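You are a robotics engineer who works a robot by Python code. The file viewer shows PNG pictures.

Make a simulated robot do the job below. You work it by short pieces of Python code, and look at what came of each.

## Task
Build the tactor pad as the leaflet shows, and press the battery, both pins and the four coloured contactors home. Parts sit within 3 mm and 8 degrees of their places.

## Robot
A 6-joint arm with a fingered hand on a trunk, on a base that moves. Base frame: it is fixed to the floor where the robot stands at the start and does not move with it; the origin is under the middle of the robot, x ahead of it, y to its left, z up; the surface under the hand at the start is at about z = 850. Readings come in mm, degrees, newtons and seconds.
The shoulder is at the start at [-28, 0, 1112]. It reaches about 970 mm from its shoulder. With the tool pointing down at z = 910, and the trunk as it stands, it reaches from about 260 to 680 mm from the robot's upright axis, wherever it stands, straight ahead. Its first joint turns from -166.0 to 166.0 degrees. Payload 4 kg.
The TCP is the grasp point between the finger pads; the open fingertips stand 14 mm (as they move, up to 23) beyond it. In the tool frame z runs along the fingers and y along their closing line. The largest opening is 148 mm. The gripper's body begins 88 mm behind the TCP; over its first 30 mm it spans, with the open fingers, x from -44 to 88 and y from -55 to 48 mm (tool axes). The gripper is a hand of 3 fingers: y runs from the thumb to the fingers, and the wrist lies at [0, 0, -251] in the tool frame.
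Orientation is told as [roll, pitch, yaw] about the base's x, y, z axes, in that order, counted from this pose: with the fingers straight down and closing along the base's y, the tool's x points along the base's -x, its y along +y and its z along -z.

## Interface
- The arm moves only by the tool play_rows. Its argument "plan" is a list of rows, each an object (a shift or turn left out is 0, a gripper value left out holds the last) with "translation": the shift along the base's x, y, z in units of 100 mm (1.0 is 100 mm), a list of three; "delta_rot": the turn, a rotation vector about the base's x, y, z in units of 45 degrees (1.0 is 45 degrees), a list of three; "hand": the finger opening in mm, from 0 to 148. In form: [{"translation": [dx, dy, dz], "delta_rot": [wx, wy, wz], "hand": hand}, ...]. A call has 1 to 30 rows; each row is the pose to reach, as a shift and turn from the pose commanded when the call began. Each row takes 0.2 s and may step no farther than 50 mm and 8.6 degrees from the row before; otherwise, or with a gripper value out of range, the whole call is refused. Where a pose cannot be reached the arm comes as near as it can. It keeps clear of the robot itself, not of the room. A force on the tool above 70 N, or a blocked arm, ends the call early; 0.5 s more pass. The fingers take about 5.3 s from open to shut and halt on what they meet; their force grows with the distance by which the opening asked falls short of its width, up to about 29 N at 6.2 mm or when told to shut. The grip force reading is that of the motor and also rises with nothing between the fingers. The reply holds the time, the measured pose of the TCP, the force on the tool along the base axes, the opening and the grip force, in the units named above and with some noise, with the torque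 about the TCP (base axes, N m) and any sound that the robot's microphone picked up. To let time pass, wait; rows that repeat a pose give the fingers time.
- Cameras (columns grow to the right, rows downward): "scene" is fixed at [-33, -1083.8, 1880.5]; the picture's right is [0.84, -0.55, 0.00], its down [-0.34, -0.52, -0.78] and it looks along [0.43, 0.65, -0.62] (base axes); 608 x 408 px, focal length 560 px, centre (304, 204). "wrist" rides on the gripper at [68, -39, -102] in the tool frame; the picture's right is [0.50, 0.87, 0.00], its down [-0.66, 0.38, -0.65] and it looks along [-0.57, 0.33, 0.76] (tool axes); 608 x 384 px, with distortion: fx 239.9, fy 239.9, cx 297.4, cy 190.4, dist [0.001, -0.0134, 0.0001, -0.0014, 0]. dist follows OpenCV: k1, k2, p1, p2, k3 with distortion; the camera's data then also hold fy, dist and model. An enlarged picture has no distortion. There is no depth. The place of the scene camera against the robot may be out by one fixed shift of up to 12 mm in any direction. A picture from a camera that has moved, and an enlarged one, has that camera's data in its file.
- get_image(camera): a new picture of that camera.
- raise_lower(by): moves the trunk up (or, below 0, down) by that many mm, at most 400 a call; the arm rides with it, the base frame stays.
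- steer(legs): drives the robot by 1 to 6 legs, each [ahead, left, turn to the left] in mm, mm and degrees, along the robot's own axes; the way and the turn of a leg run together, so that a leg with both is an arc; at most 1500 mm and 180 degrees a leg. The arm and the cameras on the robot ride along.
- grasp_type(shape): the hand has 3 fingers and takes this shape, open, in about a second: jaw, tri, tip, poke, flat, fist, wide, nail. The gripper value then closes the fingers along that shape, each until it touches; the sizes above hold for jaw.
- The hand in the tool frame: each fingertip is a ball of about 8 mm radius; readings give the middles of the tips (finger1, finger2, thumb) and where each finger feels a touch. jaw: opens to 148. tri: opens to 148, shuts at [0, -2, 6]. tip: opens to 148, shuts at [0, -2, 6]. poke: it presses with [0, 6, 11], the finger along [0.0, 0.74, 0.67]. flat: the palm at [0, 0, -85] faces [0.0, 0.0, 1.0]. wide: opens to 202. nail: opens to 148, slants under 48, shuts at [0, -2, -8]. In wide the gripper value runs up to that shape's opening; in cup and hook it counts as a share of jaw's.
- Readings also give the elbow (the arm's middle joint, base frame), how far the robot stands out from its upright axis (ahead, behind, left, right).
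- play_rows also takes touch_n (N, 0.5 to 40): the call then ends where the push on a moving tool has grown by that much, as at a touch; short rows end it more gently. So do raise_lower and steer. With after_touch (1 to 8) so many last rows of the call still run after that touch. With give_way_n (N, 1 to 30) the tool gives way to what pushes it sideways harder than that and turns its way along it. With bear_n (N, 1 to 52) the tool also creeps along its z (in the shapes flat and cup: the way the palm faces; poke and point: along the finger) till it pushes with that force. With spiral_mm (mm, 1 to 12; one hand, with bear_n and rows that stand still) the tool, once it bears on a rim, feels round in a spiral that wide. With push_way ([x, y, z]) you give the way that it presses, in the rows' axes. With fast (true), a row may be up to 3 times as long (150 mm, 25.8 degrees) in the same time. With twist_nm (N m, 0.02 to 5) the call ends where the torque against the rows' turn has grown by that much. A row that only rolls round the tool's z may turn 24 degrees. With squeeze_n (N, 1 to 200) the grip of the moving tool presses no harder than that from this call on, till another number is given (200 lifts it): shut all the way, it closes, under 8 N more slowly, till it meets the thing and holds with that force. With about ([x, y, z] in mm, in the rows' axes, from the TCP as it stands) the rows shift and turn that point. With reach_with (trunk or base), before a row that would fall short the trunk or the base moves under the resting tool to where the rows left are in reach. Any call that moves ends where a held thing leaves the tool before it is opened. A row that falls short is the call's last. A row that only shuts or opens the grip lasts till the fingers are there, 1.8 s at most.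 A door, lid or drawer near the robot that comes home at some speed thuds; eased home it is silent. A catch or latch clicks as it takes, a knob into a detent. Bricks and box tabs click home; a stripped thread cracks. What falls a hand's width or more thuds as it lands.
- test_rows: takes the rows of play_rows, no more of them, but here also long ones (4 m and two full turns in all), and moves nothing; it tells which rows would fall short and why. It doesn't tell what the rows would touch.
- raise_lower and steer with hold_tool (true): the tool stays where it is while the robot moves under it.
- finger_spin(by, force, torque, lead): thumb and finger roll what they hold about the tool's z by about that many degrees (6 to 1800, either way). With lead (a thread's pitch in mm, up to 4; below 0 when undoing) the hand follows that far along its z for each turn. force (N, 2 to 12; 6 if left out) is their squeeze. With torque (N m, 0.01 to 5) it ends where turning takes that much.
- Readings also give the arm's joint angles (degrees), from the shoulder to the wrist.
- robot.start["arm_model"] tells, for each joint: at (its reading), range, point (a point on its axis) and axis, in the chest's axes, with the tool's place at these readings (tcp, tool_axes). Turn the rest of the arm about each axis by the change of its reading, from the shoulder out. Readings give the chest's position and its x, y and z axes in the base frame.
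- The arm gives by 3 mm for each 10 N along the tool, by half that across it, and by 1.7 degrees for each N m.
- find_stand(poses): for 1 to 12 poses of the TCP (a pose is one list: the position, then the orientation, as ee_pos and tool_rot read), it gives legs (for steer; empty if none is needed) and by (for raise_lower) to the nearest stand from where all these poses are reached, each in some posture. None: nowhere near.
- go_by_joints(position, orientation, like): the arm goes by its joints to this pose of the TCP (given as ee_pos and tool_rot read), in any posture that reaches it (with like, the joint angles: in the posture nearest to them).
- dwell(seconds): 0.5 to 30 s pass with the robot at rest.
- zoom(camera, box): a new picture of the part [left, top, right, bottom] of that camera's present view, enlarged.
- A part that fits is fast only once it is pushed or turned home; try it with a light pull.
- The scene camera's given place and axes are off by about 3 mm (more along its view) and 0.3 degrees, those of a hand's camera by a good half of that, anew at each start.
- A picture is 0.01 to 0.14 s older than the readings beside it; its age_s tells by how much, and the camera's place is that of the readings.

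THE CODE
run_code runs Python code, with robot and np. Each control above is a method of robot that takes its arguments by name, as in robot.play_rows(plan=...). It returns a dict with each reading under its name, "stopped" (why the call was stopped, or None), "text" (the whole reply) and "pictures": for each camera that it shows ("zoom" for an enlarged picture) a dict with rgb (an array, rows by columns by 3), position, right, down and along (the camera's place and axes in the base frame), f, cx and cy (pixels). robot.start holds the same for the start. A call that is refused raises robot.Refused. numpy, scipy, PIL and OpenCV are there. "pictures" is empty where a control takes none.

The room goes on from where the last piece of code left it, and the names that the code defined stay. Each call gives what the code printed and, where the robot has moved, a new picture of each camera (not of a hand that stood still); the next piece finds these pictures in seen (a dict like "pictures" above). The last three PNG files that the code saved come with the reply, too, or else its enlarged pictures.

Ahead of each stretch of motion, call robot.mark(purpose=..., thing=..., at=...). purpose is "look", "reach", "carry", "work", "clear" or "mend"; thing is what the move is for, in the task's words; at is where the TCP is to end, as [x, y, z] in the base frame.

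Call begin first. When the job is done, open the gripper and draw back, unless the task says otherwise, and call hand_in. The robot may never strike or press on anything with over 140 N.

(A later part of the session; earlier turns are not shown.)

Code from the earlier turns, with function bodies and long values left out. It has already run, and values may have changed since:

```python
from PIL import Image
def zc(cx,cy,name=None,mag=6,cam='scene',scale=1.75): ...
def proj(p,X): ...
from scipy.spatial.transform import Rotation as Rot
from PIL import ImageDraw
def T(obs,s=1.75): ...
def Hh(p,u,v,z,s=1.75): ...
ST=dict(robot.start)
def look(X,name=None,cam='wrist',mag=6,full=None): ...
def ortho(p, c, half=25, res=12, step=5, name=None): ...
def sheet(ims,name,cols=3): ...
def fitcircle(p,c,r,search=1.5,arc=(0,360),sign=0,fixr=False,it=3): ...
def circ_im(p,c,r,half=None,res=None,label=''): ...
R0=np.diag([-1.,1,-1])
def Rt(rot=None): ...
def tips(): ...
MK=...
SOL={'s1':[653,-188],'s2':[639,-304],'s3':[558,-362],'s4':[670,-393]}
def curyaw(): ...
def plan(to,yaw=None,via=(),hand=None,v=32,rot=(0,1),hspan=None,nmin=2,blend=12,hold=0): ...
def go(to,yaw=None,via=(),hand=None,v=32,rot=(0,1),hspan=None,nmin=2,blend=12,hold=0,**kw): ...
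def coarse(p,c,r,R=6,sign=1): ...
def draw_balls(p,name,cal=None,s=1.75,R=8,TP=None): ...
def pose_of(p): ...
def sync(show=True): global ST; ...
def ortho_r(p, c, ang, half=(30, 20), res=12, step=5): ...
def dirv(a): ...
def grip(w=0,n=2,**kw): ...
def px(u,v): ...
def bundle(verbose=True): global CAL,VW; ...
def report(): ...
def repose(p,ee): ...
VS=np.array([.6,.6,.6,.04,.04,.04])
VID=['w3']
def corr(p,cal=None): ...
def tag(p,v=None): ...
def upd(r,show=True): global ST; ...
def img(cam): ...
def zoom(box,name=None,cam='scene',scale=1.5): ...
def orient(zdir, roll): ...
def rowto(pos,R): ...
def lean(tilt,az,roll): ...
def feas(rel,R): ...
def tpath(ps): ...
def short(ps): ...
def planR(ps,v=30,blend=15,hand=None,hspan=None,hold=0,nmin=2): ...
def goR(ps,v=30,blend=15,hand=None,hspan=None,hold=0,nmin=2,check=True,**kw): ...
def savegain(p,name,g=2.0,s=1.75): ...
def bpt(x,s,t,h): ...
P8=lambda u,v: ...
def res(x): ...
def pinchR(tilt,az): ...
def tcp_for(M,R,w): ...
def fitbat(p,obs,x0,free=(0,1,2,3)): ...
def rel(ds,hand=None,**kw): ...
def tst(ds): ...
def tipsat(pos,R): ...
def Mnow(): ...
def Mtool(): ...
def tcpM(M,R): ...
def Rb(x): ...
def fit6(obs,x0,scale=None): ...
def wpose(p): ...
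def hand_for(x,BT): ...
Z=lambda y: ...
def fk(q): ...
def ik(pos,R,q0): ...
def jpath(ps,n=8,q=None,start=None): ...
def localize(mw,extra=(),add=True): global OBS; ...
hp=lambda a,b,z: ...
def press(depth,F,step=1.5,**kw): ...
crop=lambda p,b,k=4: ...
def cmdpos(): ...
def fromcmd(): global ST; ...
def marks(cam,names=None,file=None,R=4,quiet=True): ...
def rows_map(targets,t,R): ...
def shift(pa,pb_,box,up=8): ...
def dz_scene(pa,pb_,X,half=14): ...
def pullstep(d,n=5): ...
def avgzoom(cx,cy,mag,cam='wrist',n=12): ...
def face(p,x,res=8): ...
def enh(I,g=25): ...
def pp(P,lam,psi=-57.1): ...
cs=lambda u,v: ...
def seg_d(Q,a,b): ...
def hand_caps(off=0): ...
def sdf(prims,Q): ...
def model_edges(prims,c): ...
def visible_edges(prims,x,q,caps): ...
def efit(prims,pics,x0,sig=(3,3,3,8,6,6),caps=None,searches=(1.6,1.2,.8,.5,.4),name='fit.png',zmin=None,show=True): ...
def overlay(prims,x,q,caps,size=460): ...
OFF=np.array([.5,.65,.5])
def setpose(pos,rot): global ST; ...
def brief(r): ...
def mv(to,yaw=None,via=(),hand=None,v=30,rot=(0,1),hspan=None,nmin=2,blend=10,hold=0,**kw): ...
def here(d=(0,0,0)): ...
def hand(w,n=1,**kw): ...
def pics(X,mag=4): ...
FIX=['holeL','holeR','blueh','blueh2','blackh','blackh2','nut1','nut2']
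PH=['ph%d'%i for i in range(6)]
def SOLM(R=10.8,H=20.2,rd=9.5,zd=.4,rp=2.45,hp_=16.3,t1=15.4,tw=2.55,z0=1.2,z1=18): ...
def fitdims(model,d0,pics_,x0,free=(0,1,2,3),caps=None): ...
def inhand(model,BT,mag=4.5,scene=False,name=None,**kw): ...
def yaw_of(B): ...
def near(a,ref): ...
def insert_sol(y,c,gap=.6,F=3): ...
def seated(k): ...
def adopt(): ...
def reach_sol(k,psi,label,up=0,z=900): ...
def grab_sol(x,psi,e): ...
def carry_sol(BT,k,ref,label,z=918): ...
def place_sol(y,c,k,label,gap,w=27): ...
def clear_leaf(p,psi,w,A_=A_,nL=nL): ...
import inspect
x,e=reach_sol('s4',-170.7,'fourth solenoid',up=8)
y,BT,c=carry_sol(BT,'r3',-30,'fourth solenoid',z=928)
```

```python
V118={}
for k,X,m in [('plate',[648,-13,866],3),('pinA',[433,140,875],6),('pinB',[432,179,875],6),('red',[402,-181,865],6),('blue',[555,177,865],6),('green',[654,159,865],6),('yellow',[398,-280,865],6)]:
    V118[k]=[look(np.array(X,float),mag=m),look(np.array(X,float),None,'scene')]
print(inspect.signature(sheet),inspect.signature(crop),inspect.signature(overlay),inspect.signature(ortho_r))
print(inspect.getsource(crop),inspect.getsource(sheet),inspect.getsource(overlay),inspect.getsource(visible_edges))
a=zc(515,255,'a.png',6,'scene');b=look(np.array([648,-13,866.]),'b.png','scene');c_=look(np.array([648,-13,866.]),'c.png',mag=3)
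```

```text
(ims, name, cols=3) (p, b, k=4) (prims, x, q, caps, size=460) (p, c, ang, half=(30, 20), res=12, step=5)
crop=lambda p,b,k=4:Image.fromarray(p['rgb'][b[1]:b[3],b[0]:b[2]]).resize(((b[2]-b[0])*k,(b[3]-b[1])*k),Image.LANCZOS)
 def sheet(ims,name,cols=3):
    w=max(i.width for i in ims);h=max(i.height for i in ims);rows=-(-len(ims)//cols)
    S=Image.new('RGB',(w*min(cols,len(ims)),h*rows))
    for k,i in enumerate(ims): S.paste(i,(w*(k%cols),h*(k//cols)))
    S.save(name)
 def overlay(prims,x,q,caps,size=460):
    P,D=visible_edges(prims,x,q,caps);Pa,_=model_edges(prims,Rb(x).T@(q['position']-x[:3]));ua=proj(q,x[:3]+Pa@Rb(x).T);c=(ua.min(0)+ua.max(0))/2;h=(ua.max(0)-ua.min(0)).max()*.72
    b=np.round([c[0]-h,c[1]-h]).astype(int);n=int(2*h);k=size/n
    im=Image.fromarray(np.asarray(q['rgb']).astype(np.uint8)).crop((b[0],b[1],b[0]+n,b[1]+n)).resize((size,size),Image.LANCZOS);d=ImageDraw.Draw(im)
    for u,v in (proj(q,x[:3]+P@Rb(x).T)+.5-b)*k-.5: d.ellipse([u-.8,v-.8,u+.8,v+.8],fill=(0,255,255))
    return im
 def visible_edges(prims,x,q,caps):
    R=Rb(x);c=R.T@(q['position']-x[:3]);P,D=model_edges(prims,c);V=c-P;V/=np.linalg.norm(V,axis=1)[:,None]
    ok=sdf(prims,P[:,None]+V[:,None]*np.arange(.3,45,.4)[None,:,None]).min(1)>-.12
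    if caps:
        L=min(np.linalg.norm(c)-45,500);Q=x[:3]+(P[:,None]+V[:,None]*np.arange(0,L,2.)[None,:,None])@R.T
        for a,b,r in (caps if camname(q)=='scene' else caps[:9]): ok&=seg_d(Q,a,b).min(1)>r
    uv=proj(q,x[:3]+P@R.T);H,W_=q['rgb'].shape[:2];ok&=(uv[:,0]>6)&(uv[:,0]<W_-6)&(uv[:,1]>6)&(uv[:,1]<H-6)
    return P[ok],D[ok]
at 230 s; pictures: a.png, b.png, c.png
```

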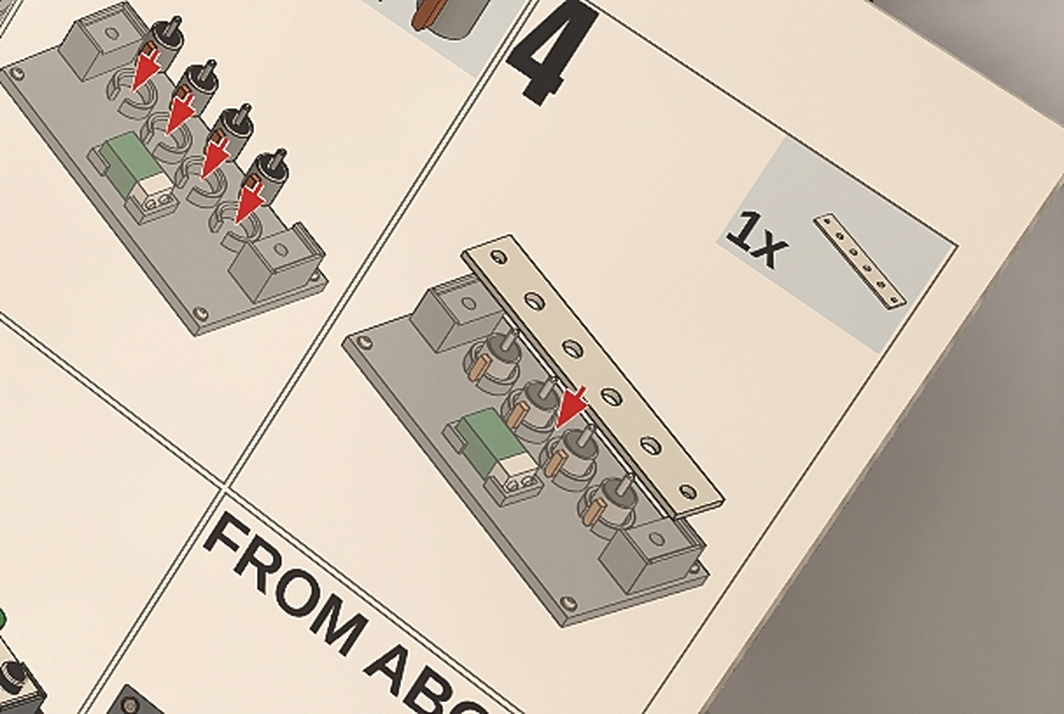

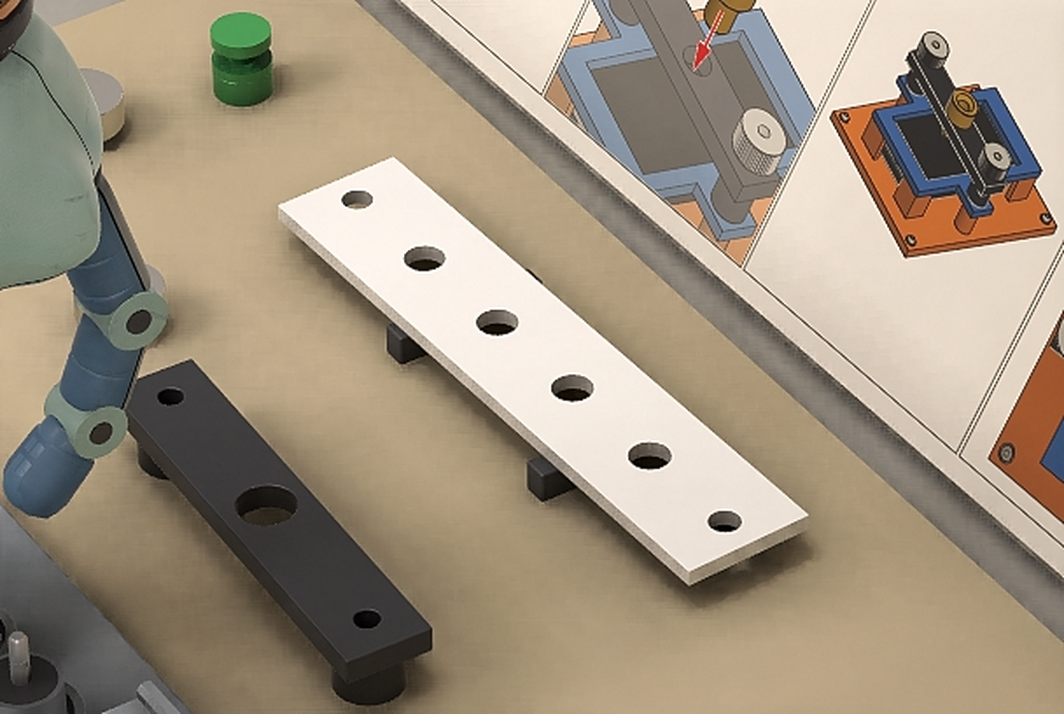

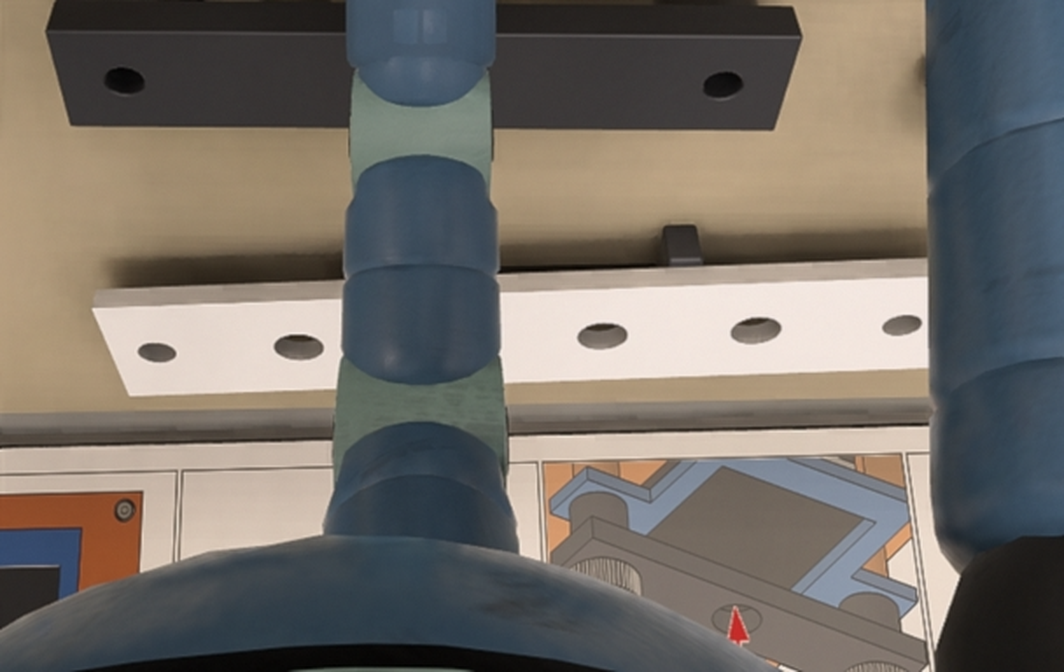

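```python
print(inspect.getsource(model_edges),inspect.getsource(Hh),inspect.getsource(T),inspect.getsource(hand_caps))
H_=np.array([MK[k][0] for k in PH]);print(H_,[MK[k][1] for k in PH])
pc=H_.mean(0);ax=H_[0]-H_[-1];ang=np.degrees(np.arctan2(ax[1],ax[0]));ax/=np.linalg.norm(ax);print(pc,ang,(H_-pc)@ax)
for uv in [(279,206),(393,157),(808,514),(690,571)]:
    X=Hh(b,*uv,pc[2]);print(X,Z(-ang).apply(X-pc))
for uv in [(387,356),(403,367),(527,487),(542,503)]:
    X=Hh(b,*uv,853.5);print('stand foot',X,Z(-ang).apply(X-pc))
for z in (861,862,863,864): print(z,Hh(b,527,461,z),Hh(b,542,474,z),Hh(b,690,586,z))
```

```text
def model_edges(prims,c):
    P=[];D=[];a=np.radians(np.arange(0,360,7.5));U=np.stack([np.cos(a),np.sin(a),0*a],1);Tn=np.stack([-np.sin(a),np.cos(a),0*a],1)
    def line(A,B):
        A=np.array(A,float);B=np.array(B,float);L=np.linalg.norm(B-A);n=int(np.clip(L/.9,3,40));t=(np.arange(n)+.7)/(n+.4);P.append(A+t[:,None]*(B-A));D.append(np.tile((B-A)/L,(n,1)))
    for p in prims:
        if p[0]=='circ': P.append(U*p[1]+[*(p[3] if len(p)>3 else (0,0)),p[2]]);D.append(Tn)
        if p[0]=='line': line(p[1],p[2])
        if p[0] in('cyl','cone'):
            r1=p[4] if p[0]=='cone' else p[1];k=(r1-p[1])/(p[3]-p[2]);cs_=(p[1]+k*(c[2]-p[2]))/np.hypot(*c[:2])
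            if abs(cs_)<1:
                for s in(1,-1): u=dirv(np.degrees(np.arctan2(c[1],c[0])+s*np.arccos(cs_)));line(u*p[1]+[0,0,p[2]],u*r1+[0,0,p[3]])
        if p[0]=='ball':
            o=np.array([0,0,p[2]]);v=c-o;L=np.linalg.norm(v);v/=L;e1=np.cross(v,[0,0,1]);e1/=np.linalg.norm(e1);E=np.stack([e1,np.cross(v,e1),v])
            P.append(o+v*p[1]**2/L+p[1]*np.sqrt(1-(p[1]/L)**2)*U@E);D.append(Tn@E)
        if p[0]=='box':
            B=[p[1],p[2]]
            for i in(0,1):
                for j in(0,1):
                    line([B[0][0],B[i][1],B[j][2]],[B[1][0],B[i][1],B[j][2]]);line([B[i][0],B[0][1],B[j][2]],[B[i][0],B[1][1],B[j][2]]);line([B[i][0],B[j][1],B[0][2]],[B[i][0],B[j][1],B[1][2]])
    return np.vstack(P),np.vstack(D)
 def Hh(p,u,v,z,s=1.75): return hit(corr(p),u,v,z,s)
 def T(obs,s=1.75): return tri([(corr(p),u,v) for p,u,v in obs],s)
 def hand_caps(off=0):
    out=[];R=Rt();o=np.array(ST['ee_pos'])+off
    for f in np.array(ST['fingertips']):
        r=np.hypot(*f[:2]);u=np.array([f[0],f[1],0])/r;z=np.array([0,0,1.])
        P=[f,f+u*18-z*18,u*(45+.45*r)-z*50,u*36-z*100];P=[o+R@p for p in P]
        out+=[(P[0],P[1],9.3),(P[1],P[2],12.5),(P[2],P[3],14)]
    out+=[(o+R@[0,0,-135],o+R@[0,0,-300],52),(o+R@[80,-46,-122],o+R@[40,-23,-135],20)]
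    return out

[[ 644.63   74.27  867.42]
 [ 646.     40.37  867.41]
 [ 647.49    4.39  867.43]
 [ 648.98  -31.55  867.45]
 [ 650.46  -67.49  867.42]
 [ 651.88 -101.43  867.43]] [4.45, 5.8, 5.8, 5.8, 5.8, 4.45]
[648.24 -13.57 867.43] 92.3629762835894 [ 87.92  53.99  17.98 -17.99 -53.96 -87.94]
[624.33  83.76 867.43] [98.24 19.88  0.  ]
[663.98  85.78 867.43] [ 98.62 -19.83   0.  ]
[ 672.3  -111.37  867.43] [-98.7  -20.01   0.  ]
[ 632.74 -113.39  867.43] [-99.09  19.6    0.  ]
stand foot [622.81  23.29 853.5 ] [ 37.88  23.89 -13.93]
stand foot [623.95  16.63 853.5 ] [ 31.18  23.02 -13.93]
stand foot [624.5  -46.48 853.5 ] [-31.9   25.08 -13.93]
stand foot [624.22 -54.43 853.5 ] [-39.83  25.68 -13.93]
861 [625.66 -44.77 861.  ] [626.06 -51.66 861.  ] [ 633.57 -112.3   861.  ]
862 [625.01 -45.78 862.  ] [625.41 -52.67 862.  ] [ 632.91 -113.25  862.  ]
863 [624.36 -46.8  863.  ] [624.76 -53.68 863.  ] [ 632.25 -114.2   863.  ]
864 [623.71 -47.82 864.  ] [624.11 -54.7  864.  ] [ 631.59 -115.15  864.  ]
at 230 s; pictures: none, as the robot has not moved
```

```python
def platem(L=98.7,W=19.8,t=4.6):
    return [('box',(-L,-W,-t),(L,W,0))]+[('circ',r,0.01,(s,0)) for s,r in zip((87.93,53.98,17.99,-17.99,-53.98,-87.93),(4.45,5.8,5.8,5.8,5.8,4.45))]
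xp,dp=fitdims(platem,dict(L=98.7,W=19.8,t=4.6),[b,c_],[*pc,ang,0,0],free=(0,1,3))
sg=17.5;psi=ang-120
g=pc+Z(ang).apply([sg,9.3,0]);print(g,psi)
robot.mark(purpose='reach',thing='white plate',at=[g[0],g[1],870])
mv([g[0],g[1],898],psi,via=[[g[0]-15,g[1],920]],hand=70,hold=1)
e=localize(marks('wrist',FIX+PH),add=False);print(tips())
PL=[look(pc+Z(ang).apply([s,0,0]),mag=3.5) for s in(-75,0,85)]
ortho_im=look(pc+Z(ang).apply([10,15,0]),'a.png',mag=2.6)
```

```text
[647.99 -13.92 867.43  92.56   0.     0.  ] {'L': np.float64(98.95), 'W': np.float64(20.0), 't': np.float64(4.9)}
[638.23   3.53 867.43] -27.637023716410596
t231.8 ee[637.2, 3.0, 898.5] rot[0.2, 0.3, -27.7] F[-0.7, -0.3, -0.4] w69.5 ff0.1
view w120 n 5 map-ee [-2.61 -1.15  0.64] max res 6.5
[[615.43  40.41 892.4 ]
 [681.34   5.45 892.4 ]
 [618.38 -33.94 892.1 ]]
at 232 s; pictures: scene, wrist, a.png
```

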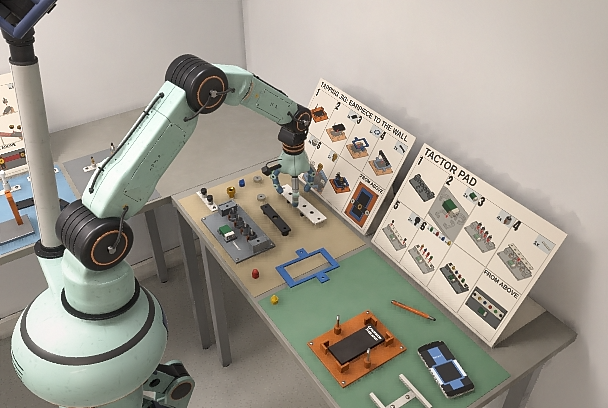

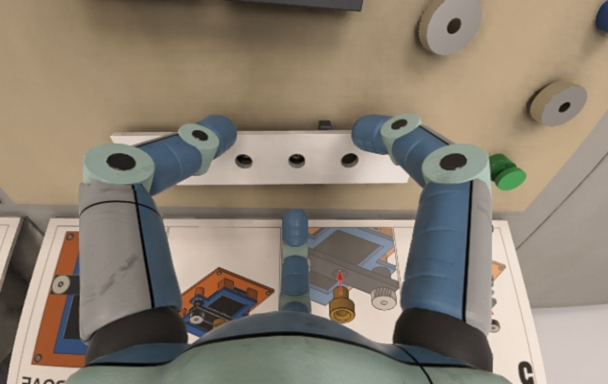

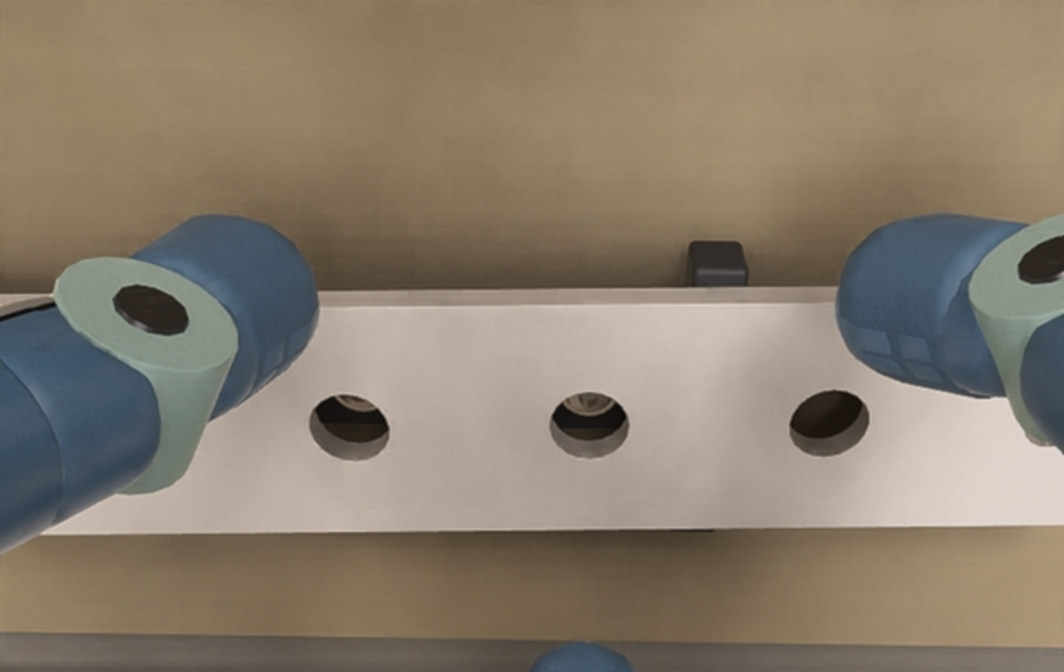

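```python
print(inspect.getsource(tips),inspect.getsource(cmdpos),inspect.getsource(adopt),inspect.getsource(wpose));print(cmdpos(),ST['ee_pos'],OFF,VW[VID[0]],VS)
mw=marks('wrist',FIX+PH);e=localize(mw,add=False)
for k,p,uv in mw.values(): print(k,proj(corr(p),MK[k][0])-uv)
for uv in [(693,269),(746,269)]:
    X=Hh(ortho_im,*uv,862.4);print('bar top',Z(-ang).apply(X-pc))
for uv in [(690,243),(741,243)]:
    X=Hh(ortho_im,*uv,853.5);print('bar foot',Z(-ang).apply(X-pc))
sp=look(np.array([640,0,885.]),None,'scene');q=corr(sp)
im=Image.fromarray(sp['rgb']).resize((1216,816),Image.LANCZOS);d=ImageDraw.Draw(im)
for t in tips()+e:
    u,v=(proj(q,t)+.5)*2;r=8*q['f']/((t-q['position'])@q['along'])*2;d.ellipse([u-r,v-r,u+r,v+r],outline=(0,255,255))
im.save('a.png')
PM=platem(99,20,5);xp=efit(PM,PL[1:2]+[ortho_im,sp],[*pc,ang,0,0],(1,1,1,2,0,0),hand_caps(e))
```

```text
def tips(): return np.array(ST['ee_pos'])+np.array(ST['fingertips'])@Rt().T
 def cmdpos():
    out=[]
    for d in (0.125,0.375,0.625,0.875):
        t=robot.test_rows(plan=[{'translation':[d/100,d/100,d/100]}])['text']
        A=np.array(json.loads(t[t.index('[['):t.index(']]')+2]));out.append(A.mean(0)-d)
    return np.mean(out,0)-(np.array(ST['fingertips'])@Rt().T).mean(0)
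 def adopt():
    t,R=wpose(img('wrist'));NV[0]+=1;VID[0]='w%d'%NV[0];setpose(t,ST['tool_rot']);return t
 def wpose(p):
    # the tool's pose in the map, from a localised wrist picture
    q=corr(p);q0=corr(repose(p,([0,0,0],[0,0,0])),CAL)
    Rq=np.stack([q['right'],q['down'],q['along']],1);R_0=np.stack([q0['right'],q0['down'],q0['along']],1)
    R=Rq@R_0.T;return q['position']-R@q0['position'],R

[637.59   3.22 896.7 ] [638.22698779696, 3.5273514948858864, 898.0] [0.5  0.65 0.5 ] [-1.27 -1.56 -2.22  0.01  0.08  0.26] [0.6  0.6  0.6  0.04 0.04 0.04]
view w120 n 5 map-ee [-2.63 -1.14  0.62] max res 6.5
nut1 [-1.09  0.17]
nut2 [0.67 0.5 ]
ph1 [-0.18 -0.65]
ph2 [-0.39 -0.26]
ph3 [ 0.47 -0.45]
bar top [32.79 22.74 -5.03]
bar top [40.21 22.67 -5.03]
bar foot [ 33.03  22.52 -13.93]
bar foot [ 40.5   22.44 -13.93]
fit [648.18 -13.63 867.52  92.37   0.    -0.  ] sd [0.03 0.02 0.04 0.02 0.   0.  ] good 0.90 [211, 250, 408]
at 232 s; pictures: scene, wrist, a.png, fit.png
```

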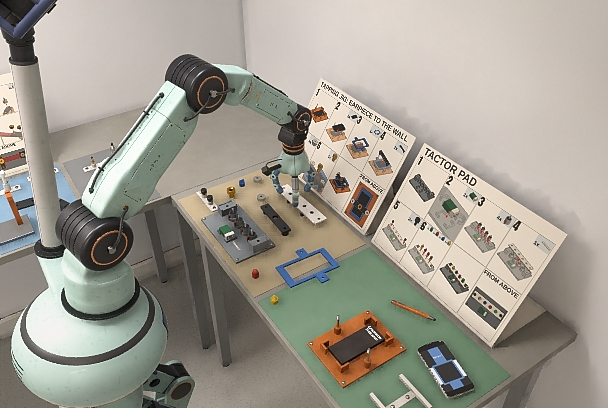

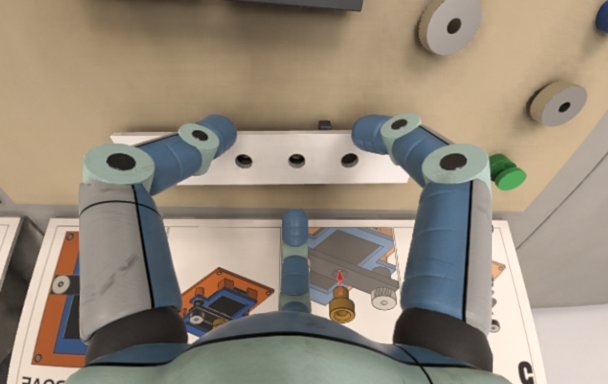

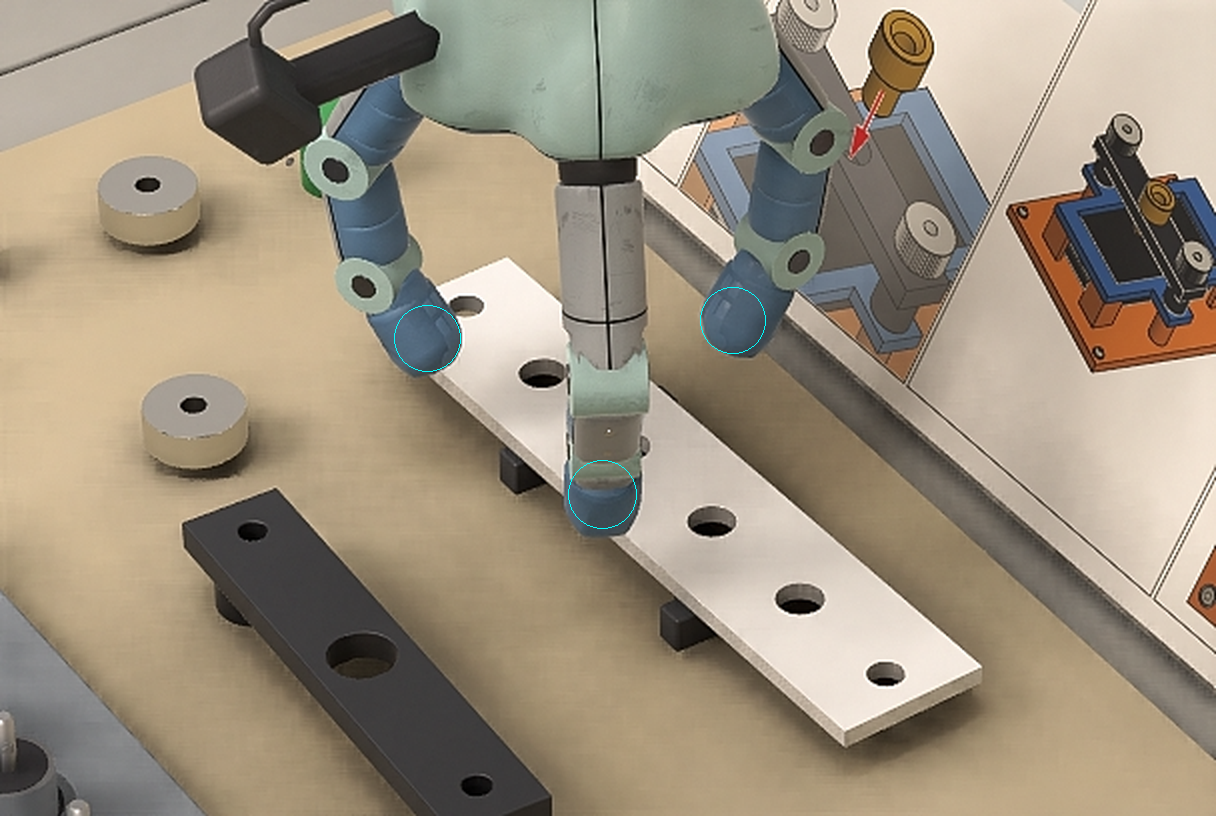

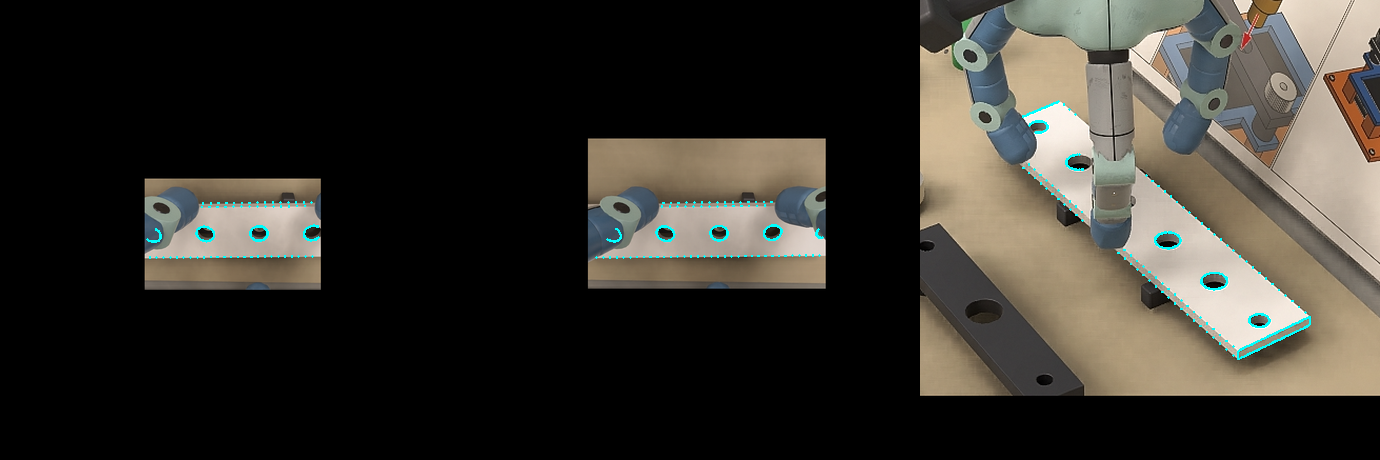

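```python
GRN=look(np.array([654,159,865.]),mag=6)
mv(np.array([g[0],g[1],869.9])-e,psi,v=10)
r=hand(51,3,squeeze_n=5)
e=localize(marks('wrist',FIX),add=False);print(tips()+e)
P=[look(pc+Z(ang).apply([17,0,0]),mag=2.6),look(pc,None,'scene')]
xp=efit(PM,P,[*pc,ang,0,0],(2,2,2,3,3,3),hand_caps(e),name=None);save=lambda p,n:Image.fromarray(p['rgb']).resize((1064,int(p['rgb'].shape[0]*1.75)),Image.LANCZOS).save(n)
def ov(prims,x,p,caps=None,k=1.75):
    q=corr(p);im=Image.fromarray(p['rgb']).resize((int(608*k),int(p['rgb'].shape[0]*k)),Image.LANCZOS);d=ImageDraw.Draw(im);P,D=visible_edges(prims,x,q,caps)
    for u,v in (proj(q,x[:3]+P@Rb(x).T)+.5)*k-.5: d.ellipse([u-.8,v-.8,u+.8,v+.8],fill=(0,160,255))
    return im
ov(PM,xp,P[0],hand_caps(e)).save('a.png');ov(PM,xp,P[1],hand_caps(e)).save('b.png')
```

```text
t233.0 ee[637.8, 4.1, 868.3] rot[0.2, 0.2, -27.7] F[0.0, 0.7, 0.4] w69.5 ff0.0
t234.6 ee[637.5, 4.6, 868.2] rot[0.3, 0.3, -27.8] F[-0.21, 0.87, -0.08] w51.6 ff4.4 touch: [[22.9, 16.5, 5.7], [-26.4, 14.8, 6.2], [-4.4, -29.4, 5.2]]
view w122 n 1 map-ee [-2.47 -0.06 -0.75] max res 2.6
[[620.77  30.88 863.43]
 [673.93   5.87 862.23]
 [623.98 -24.2  863.43]]
fit [649.45 -12.46 867.53  92.99  -0.07   0.47] sd [0.04 0.04 0.05 0.03 0.02 0.14] good 0.82 [188, 401]
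at 235 s; pictures: scene, wrist, a.png, b.png
```

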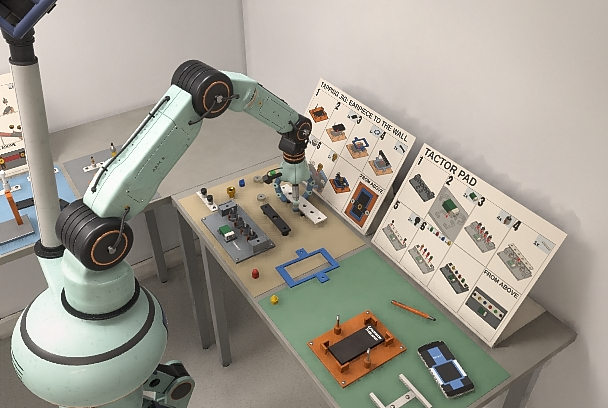

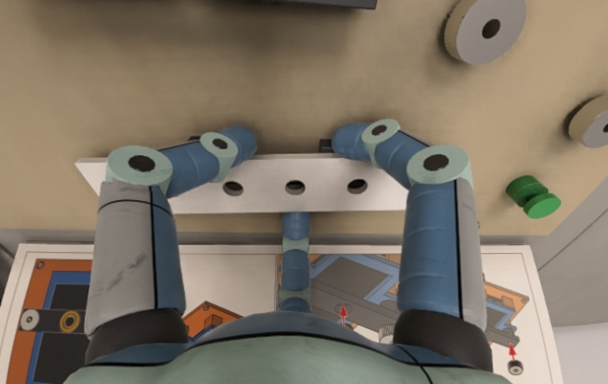

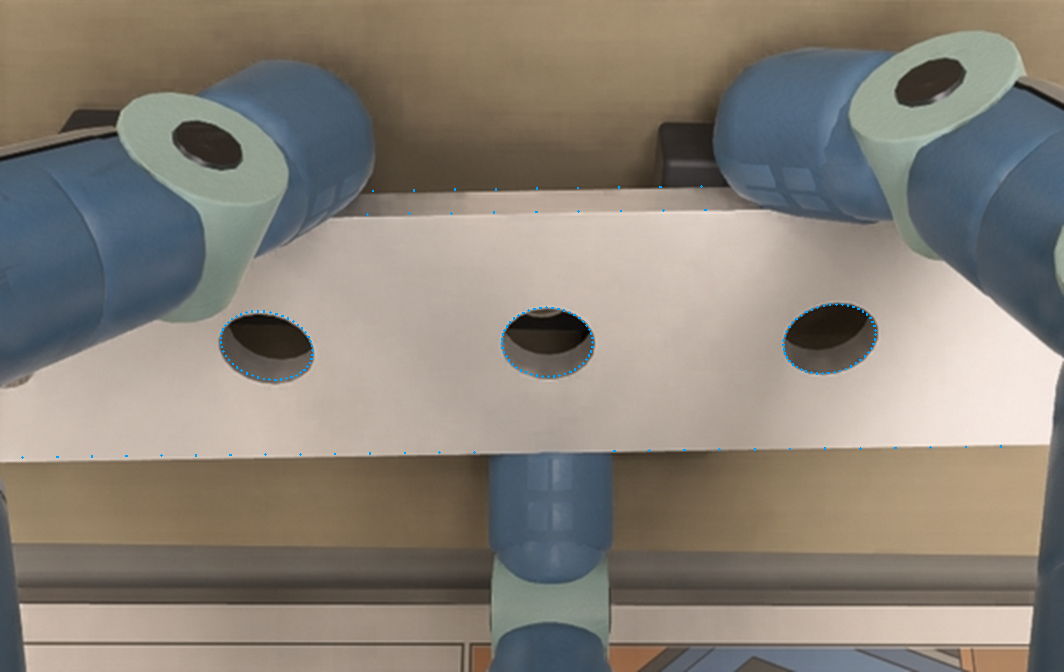

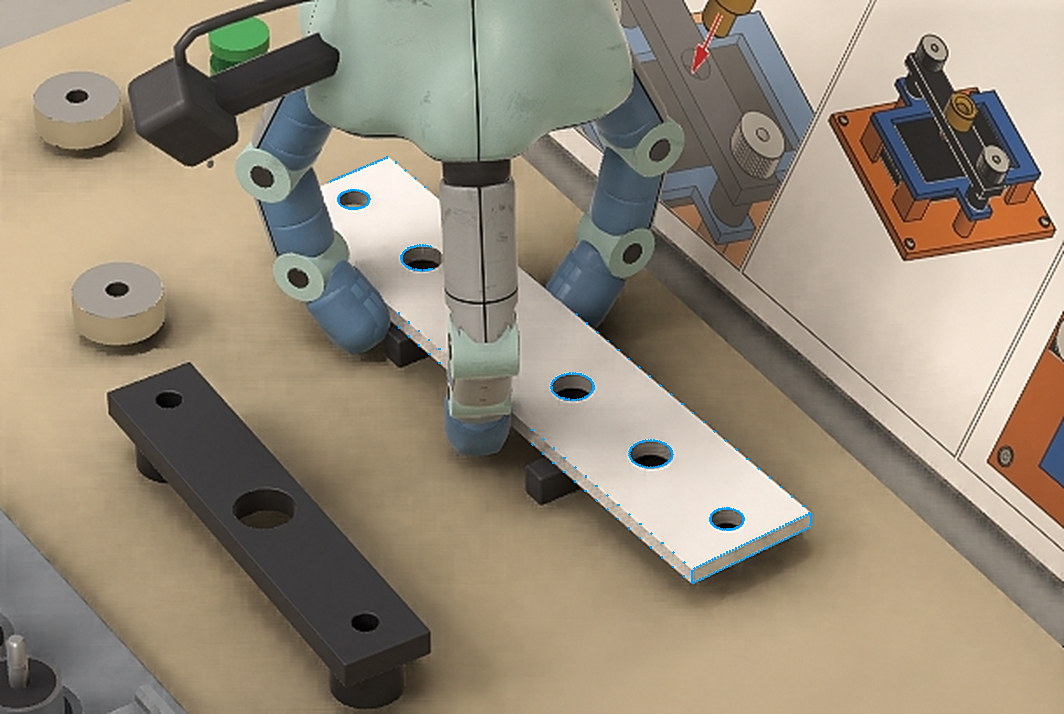

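```python
print(r['text'])
ft=np.array(r['fingertips']);print(ft, [k for k in r])
t,R=wpose(P[0]);BT=(R.T@(xp[:3]-t),R.T@Rb(xp));print(BT[0],Rot.from_matrix(BT[1]).as_euler('xyz',degrees=True))
print('tips in plate frame',(t+ft@Rt().T-xp[:3])@Rb(xp))
```

```text
time: 234.6
ee_pos: [637.5, 4.6, 868.2]
tool_rot: [0.3, 0.3, -27.8]
force: [-1.5, 1.6, 0.2]
mean force: [-0.21, 0.87, -0.08]
ft_torque: [0.01, -0.02, 0.0]
grip_width: 51.6
finger_force: 4.4
shape: jaw
fingertips: [[27.8, 15.1, 5.1], [-30.9, 17.6, 6.3], [-0.6, -32.2, 5.1]]
touch: [[22.9, 16.5, 5.7], [-26.4, 14.8, 6.2], [-4.4, -29.4, 5.2]]
joint angles: [-12.7, 40.1, 0.0, 85.5, -2.0, 46.2, -48.4]
elbow: [370.6, -63.5, 1330.1]
joints allow a turn about the tool's z of: [220.0, -120.0]
trunk travel left (down, up): [-261.0, 56.0]
robot x, y, heading: [99.0, -123.2, -0.3]
stands out: [611.0, 287.0, 358.0, 260.0]
chest position: [42.7, -121.7, 1114.0]
chest axes: [[0.9893, -0.0013, -0.146], [0.0013, 1.0, -0.0002], [0.146, 0.0, 0.9893]]
[[ 27.8  15.1   5.1]
 [-30.9  17.6   6.3]
 [ -0.6 -32.2   5.1]] ['stopped', 'text', 'time', 'ee_pos', 'tool_rot', 'force', 'mean force', 'ft_torque', 'grip_width', 'finger_force', 'shape', 'fingertips', 'touch', 'joint angles', 'elbow', "joints allow a turn about the tool's z of", 'trunk travel left (down, up)', 'robot x, y, heading', 'stands out', 'chest position', 'chest axes', 'pictures']
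[17.72 -9.99 -1.  ] [  0.47  -0.07 120.62]
tips in plate frame [[ 44.77  26.35  -4.38]
 [ 17.02 -25.44  -5.11]
 [-10.4   26.01  -4.3 ]]
at 235 s; pictures: none, as the robot has not moved
```

```python
def plate_inhand(BT,scene=False):
    t=np.array(ST['ee_pos']);R=Rt()@R0;c=t+R@BT[0];Rp=R@BT[1]
    P=[look(c+Rp@[17,0,0],mag=3.2),look(c+Rp@[-95,5,0],mag=5)]+([look(c,None,'scene')] if scene else []);t,R=wpose(P[0])
    eu=Rot.from_matrix(R@BT[1]).as_euler('xyz',degrees=True);caps=hand_caps(t-ST['ee_pos'])
    y=efit(PM,P,[*(t+R@BT[0]),eu[2],eu[1],eu[0]],(2,2,2,3,3,3),caps,name=None);B=(R.T@(y[:3]-t),R.T@Rb(y))
    print('  in hand',B[0],Rot.from_matrix(B[1]).as_euler('xyz',degrees=True));sheet([ov(PM,y,p,caps,1.3) for p in P],'fit.png',2);return y,B
y,BT=plate_inhand(BT)
cB=(MK['holeL'][0]+MK['holeR'][0])/2;aB=np.degrees(np.arctan2(*(MK['holeL'][0]-MK['holeR'][0])[1::-1]));print(cB,aB)
robot.mark(purpose='carry',thing='white plate',at=[cB[0]-10,cB[1]+17.7,888])
mv(here([0,0,22]),v=8)
y,BT1=plate_inhand(BT)
```

```text
fit [649.34 -12.42 868.07  93.21   0.22   0.45] sd [0.09 0.04 0.1  0.08 0.1  0.19] good 0.95 [184, 12]
  in hand [ 17.6  -10.01  -0.46] [  0.45   0.22 120.85]
[456.19 -14.73 882.66] 90.37468884776
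t235.9 ee[640.1, 3.8, 890.6] rot[0.4, 0.1, -27.7] F[1.0, -0.4, -0.5] w52.0 ff4.7 touch: [[22.0, 17.2, 4.6], [-26.3, 14.7, 5.7], [-5.9, -27.7, 4.4]]
fit [652.17 -13.45 890.6   93.33  -0.36   1.01] sd [0.09 0.05 0.11 0.08 0.1  0.19] good 0.90 [184, 12]
  in hand [ 18.43 -10.81  -0.68] [  1.01  -0.36 120.96]
at 236 s; pictures: scene, wrist, fit.png
```

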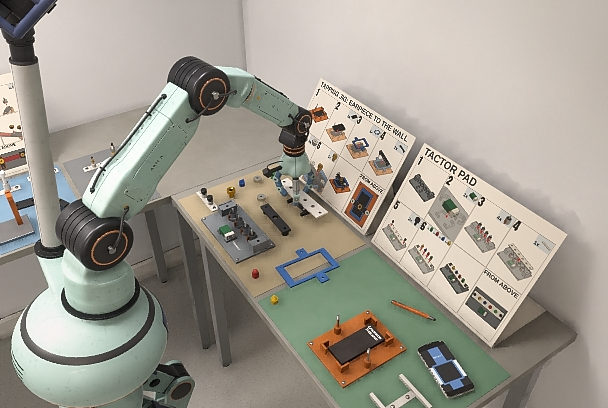

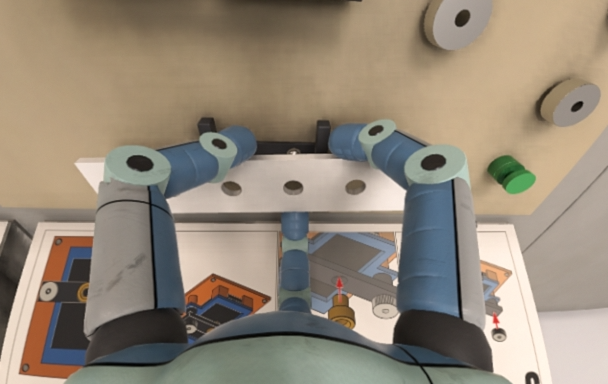

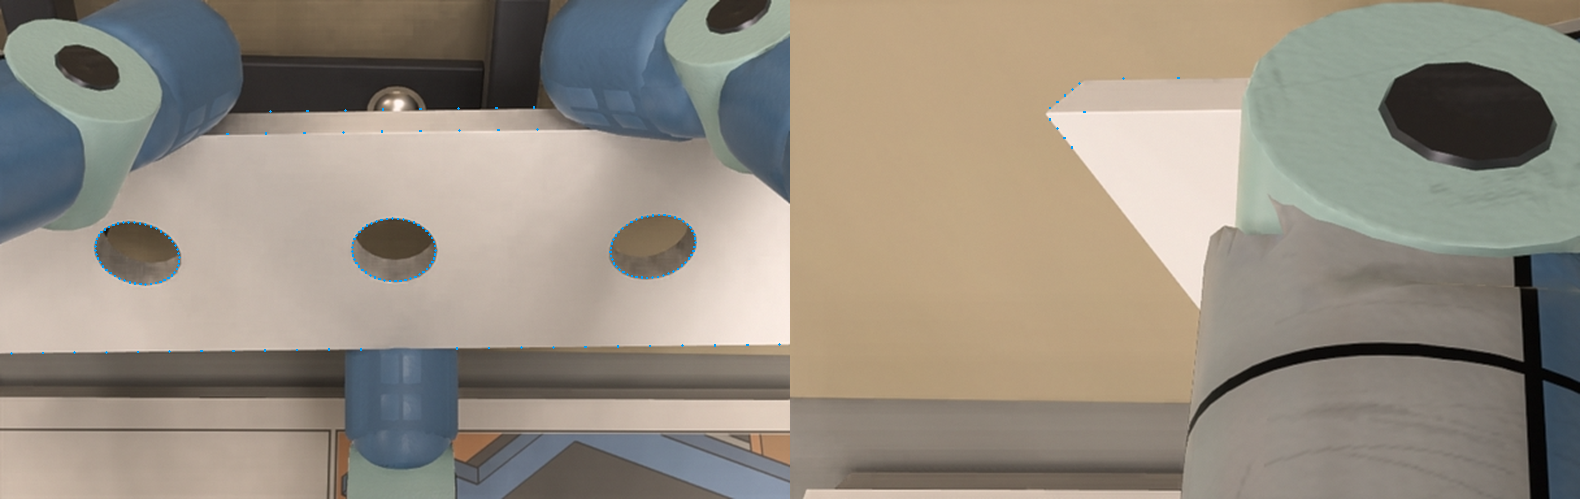

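```python
BT=BT1;psi=aB-yaw_of(BT);tt=np.array([cB[0],cB[1],906.5])-Z(psi).apply(BT[0]);print(psi,tt)
mv(tt,psi,via=[here([-10,0,30]),[tt[0]+3,tt[1],922]],v=20,blend=7,hold=1)
mw=marks('wrist',FIX);print(list(mw));e=localize(mw,add=False)
y,BT=plate_inhand(BT,True);print(y[:3]-cB,y[3]-aB)
```

```text
-30.58885965875183 [445.82   3.95 907.18]
t239.7 ee[445.0, 5.6, 908.6] rot[0.4, 0.1, -30.3] F[-0.7, 0.0, -0.6] w51.2 ff1.2 touch: [[21.1, 18.3, 5.7], [-27.7, 15.0, 6.0], [-5.7, -28.0, 5.3]]
['holeR', 'blueh', 'blackh', 'blackh2', 'nut1']
view w124 n 5 map-ee [-0.87  0.45  1.74] max res 21.7
fit [455.67 -14.16 906.96  89.82  -1.19   1.36] sd [0.04 0.04 0.05 0.03 0.03 0.14] good 0.83 [184, 15, 357]
  in hand [ 18.63 -10.63  -1.79] [  1.25  -0.72 120.11]
[-0.51  0.58 24.3 ] -0.5525833073907762
at 240 s; pictures: scene, wrist, fit.png
```

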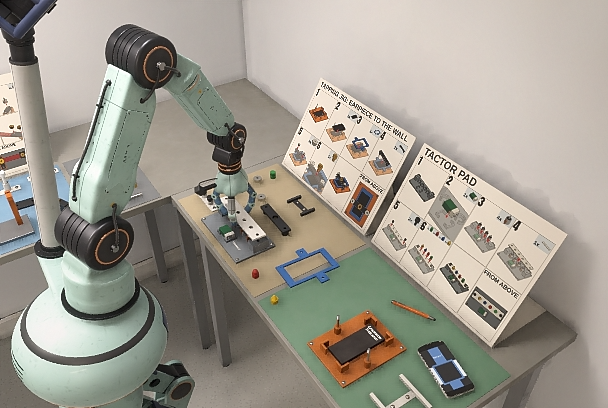

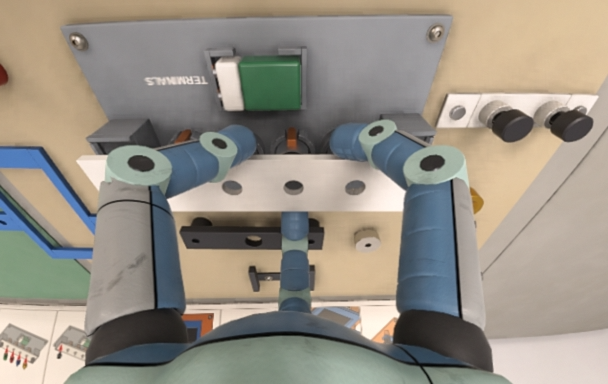

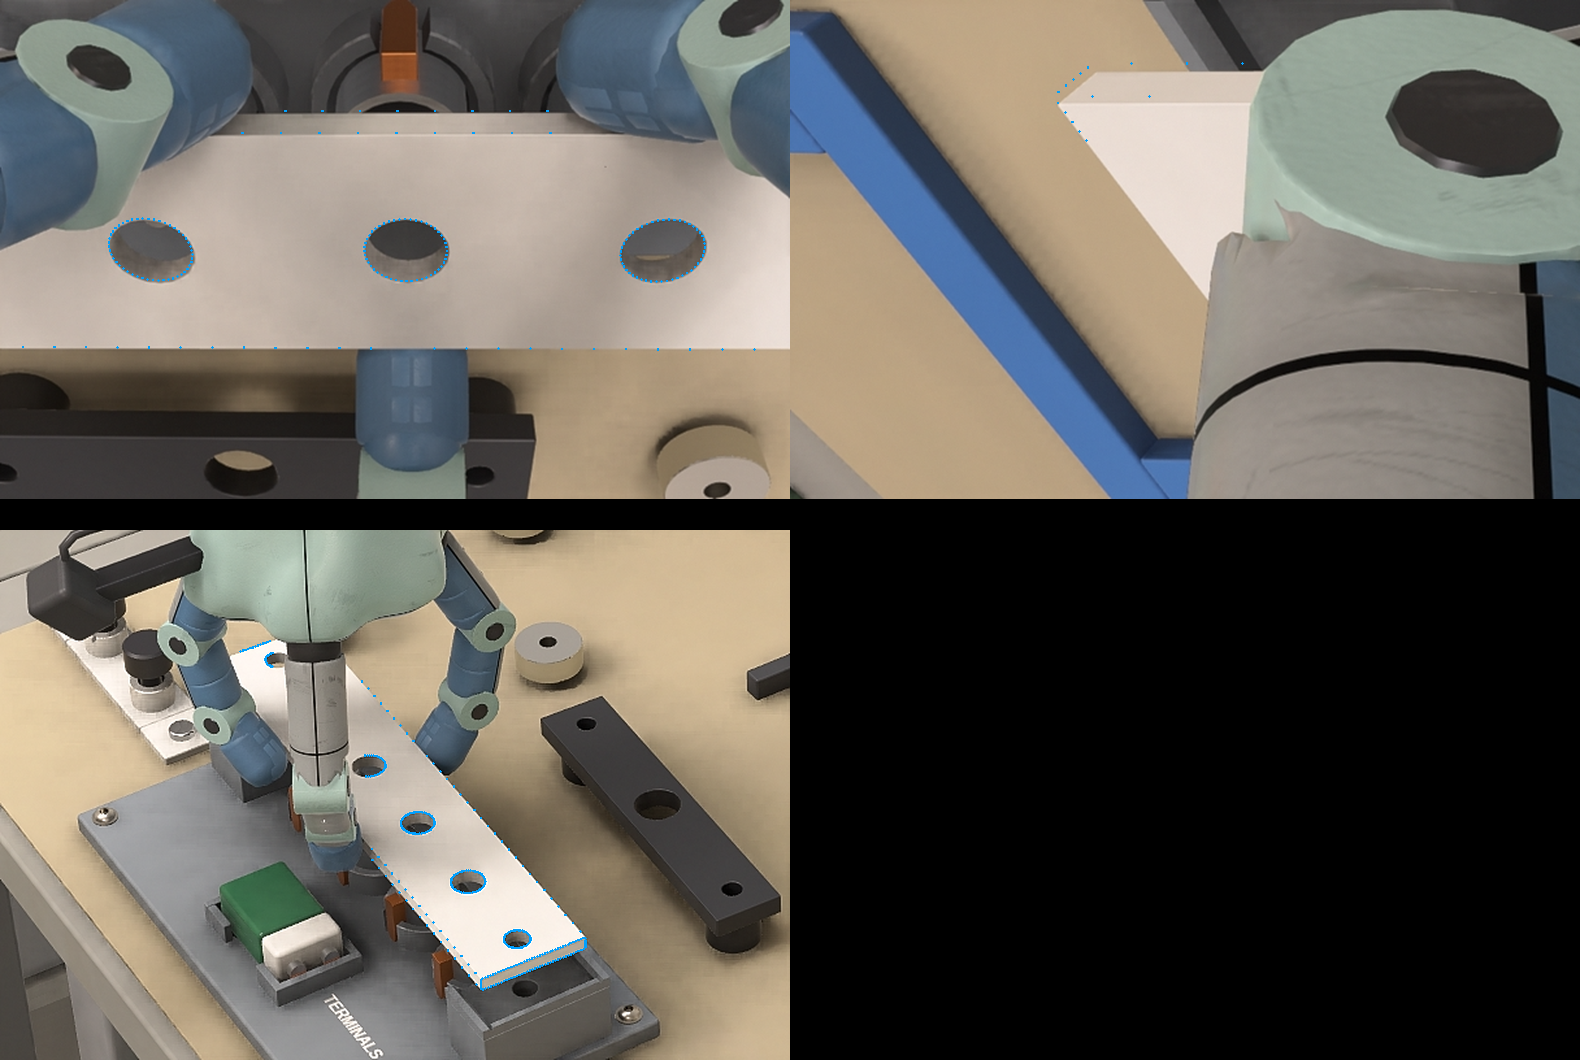

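```python
FIX2=[k for k in FIX if k not in('holeL','holeR')];print(list(MK))
mw=marks('wrist',FIX2);print(list(mw));e=localize(mw,add=False)
y,B_=plate_inhand(BT1,False)
y,BT=plate_inhand(B_,True);print(y[:3]-cB,y[3]-aB)
ys=efit(PM,[look(y[:3],None,'scene')],y,(1,1,1,1,1,1),hand_caps(e),name=None)
r=robot.get_image(camera='wrist');print({k:r.get(k) for k in('finger_force','touch','fingertips')})
```

```text
['holeL', 'nut1', 'nut2', 'ph0', 'ph1', 'ph2', 'blackh', 'blueh', 'holeR', 'ph3', 'ph4', 'ph5', 'blackh2', 'blueh2', 's1', 's2', 's3', 's4', 't1', 't2', 'r1', 'r2', 'r3', 'r4']
['blueh', 'blackh', 'blackh2', 'nut1']
view w124 n 4 map-ee [-0.66  0.74  1.21] max res 11.2
fit [456.03 -13.8  906.54  90.05  -1.15   1.44] sd [0.09 0.04 0.11 0.08 0.1  0.19] good 0.89 [184, 13]
  in hand [ 18.73 -10.48  -1.73] [  1.45  -0.75 120.42]
fit [455.81 -13.84 906.63  89.87  -1.18   1.32] sd [0.04 0.03 0.04 0.03 0.03 0.13] good 0.87 [184, 15, 357]
  in hand [ 18.56 -10.62  -1.63] [  1.33  -0.78 120.23]
[-0.38  0.89 23.97] -0.5077970246661607
fit [455.67 -13.89 906.65  89.9   -1.18   1.21] sd [0.31 0.66 0.61 0.04 0.05 0.19] good 0.99 [359]
{'finger_force': None, 'touch': None, 'fingertips': None}
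at 240 s; pictures: fit.png
```

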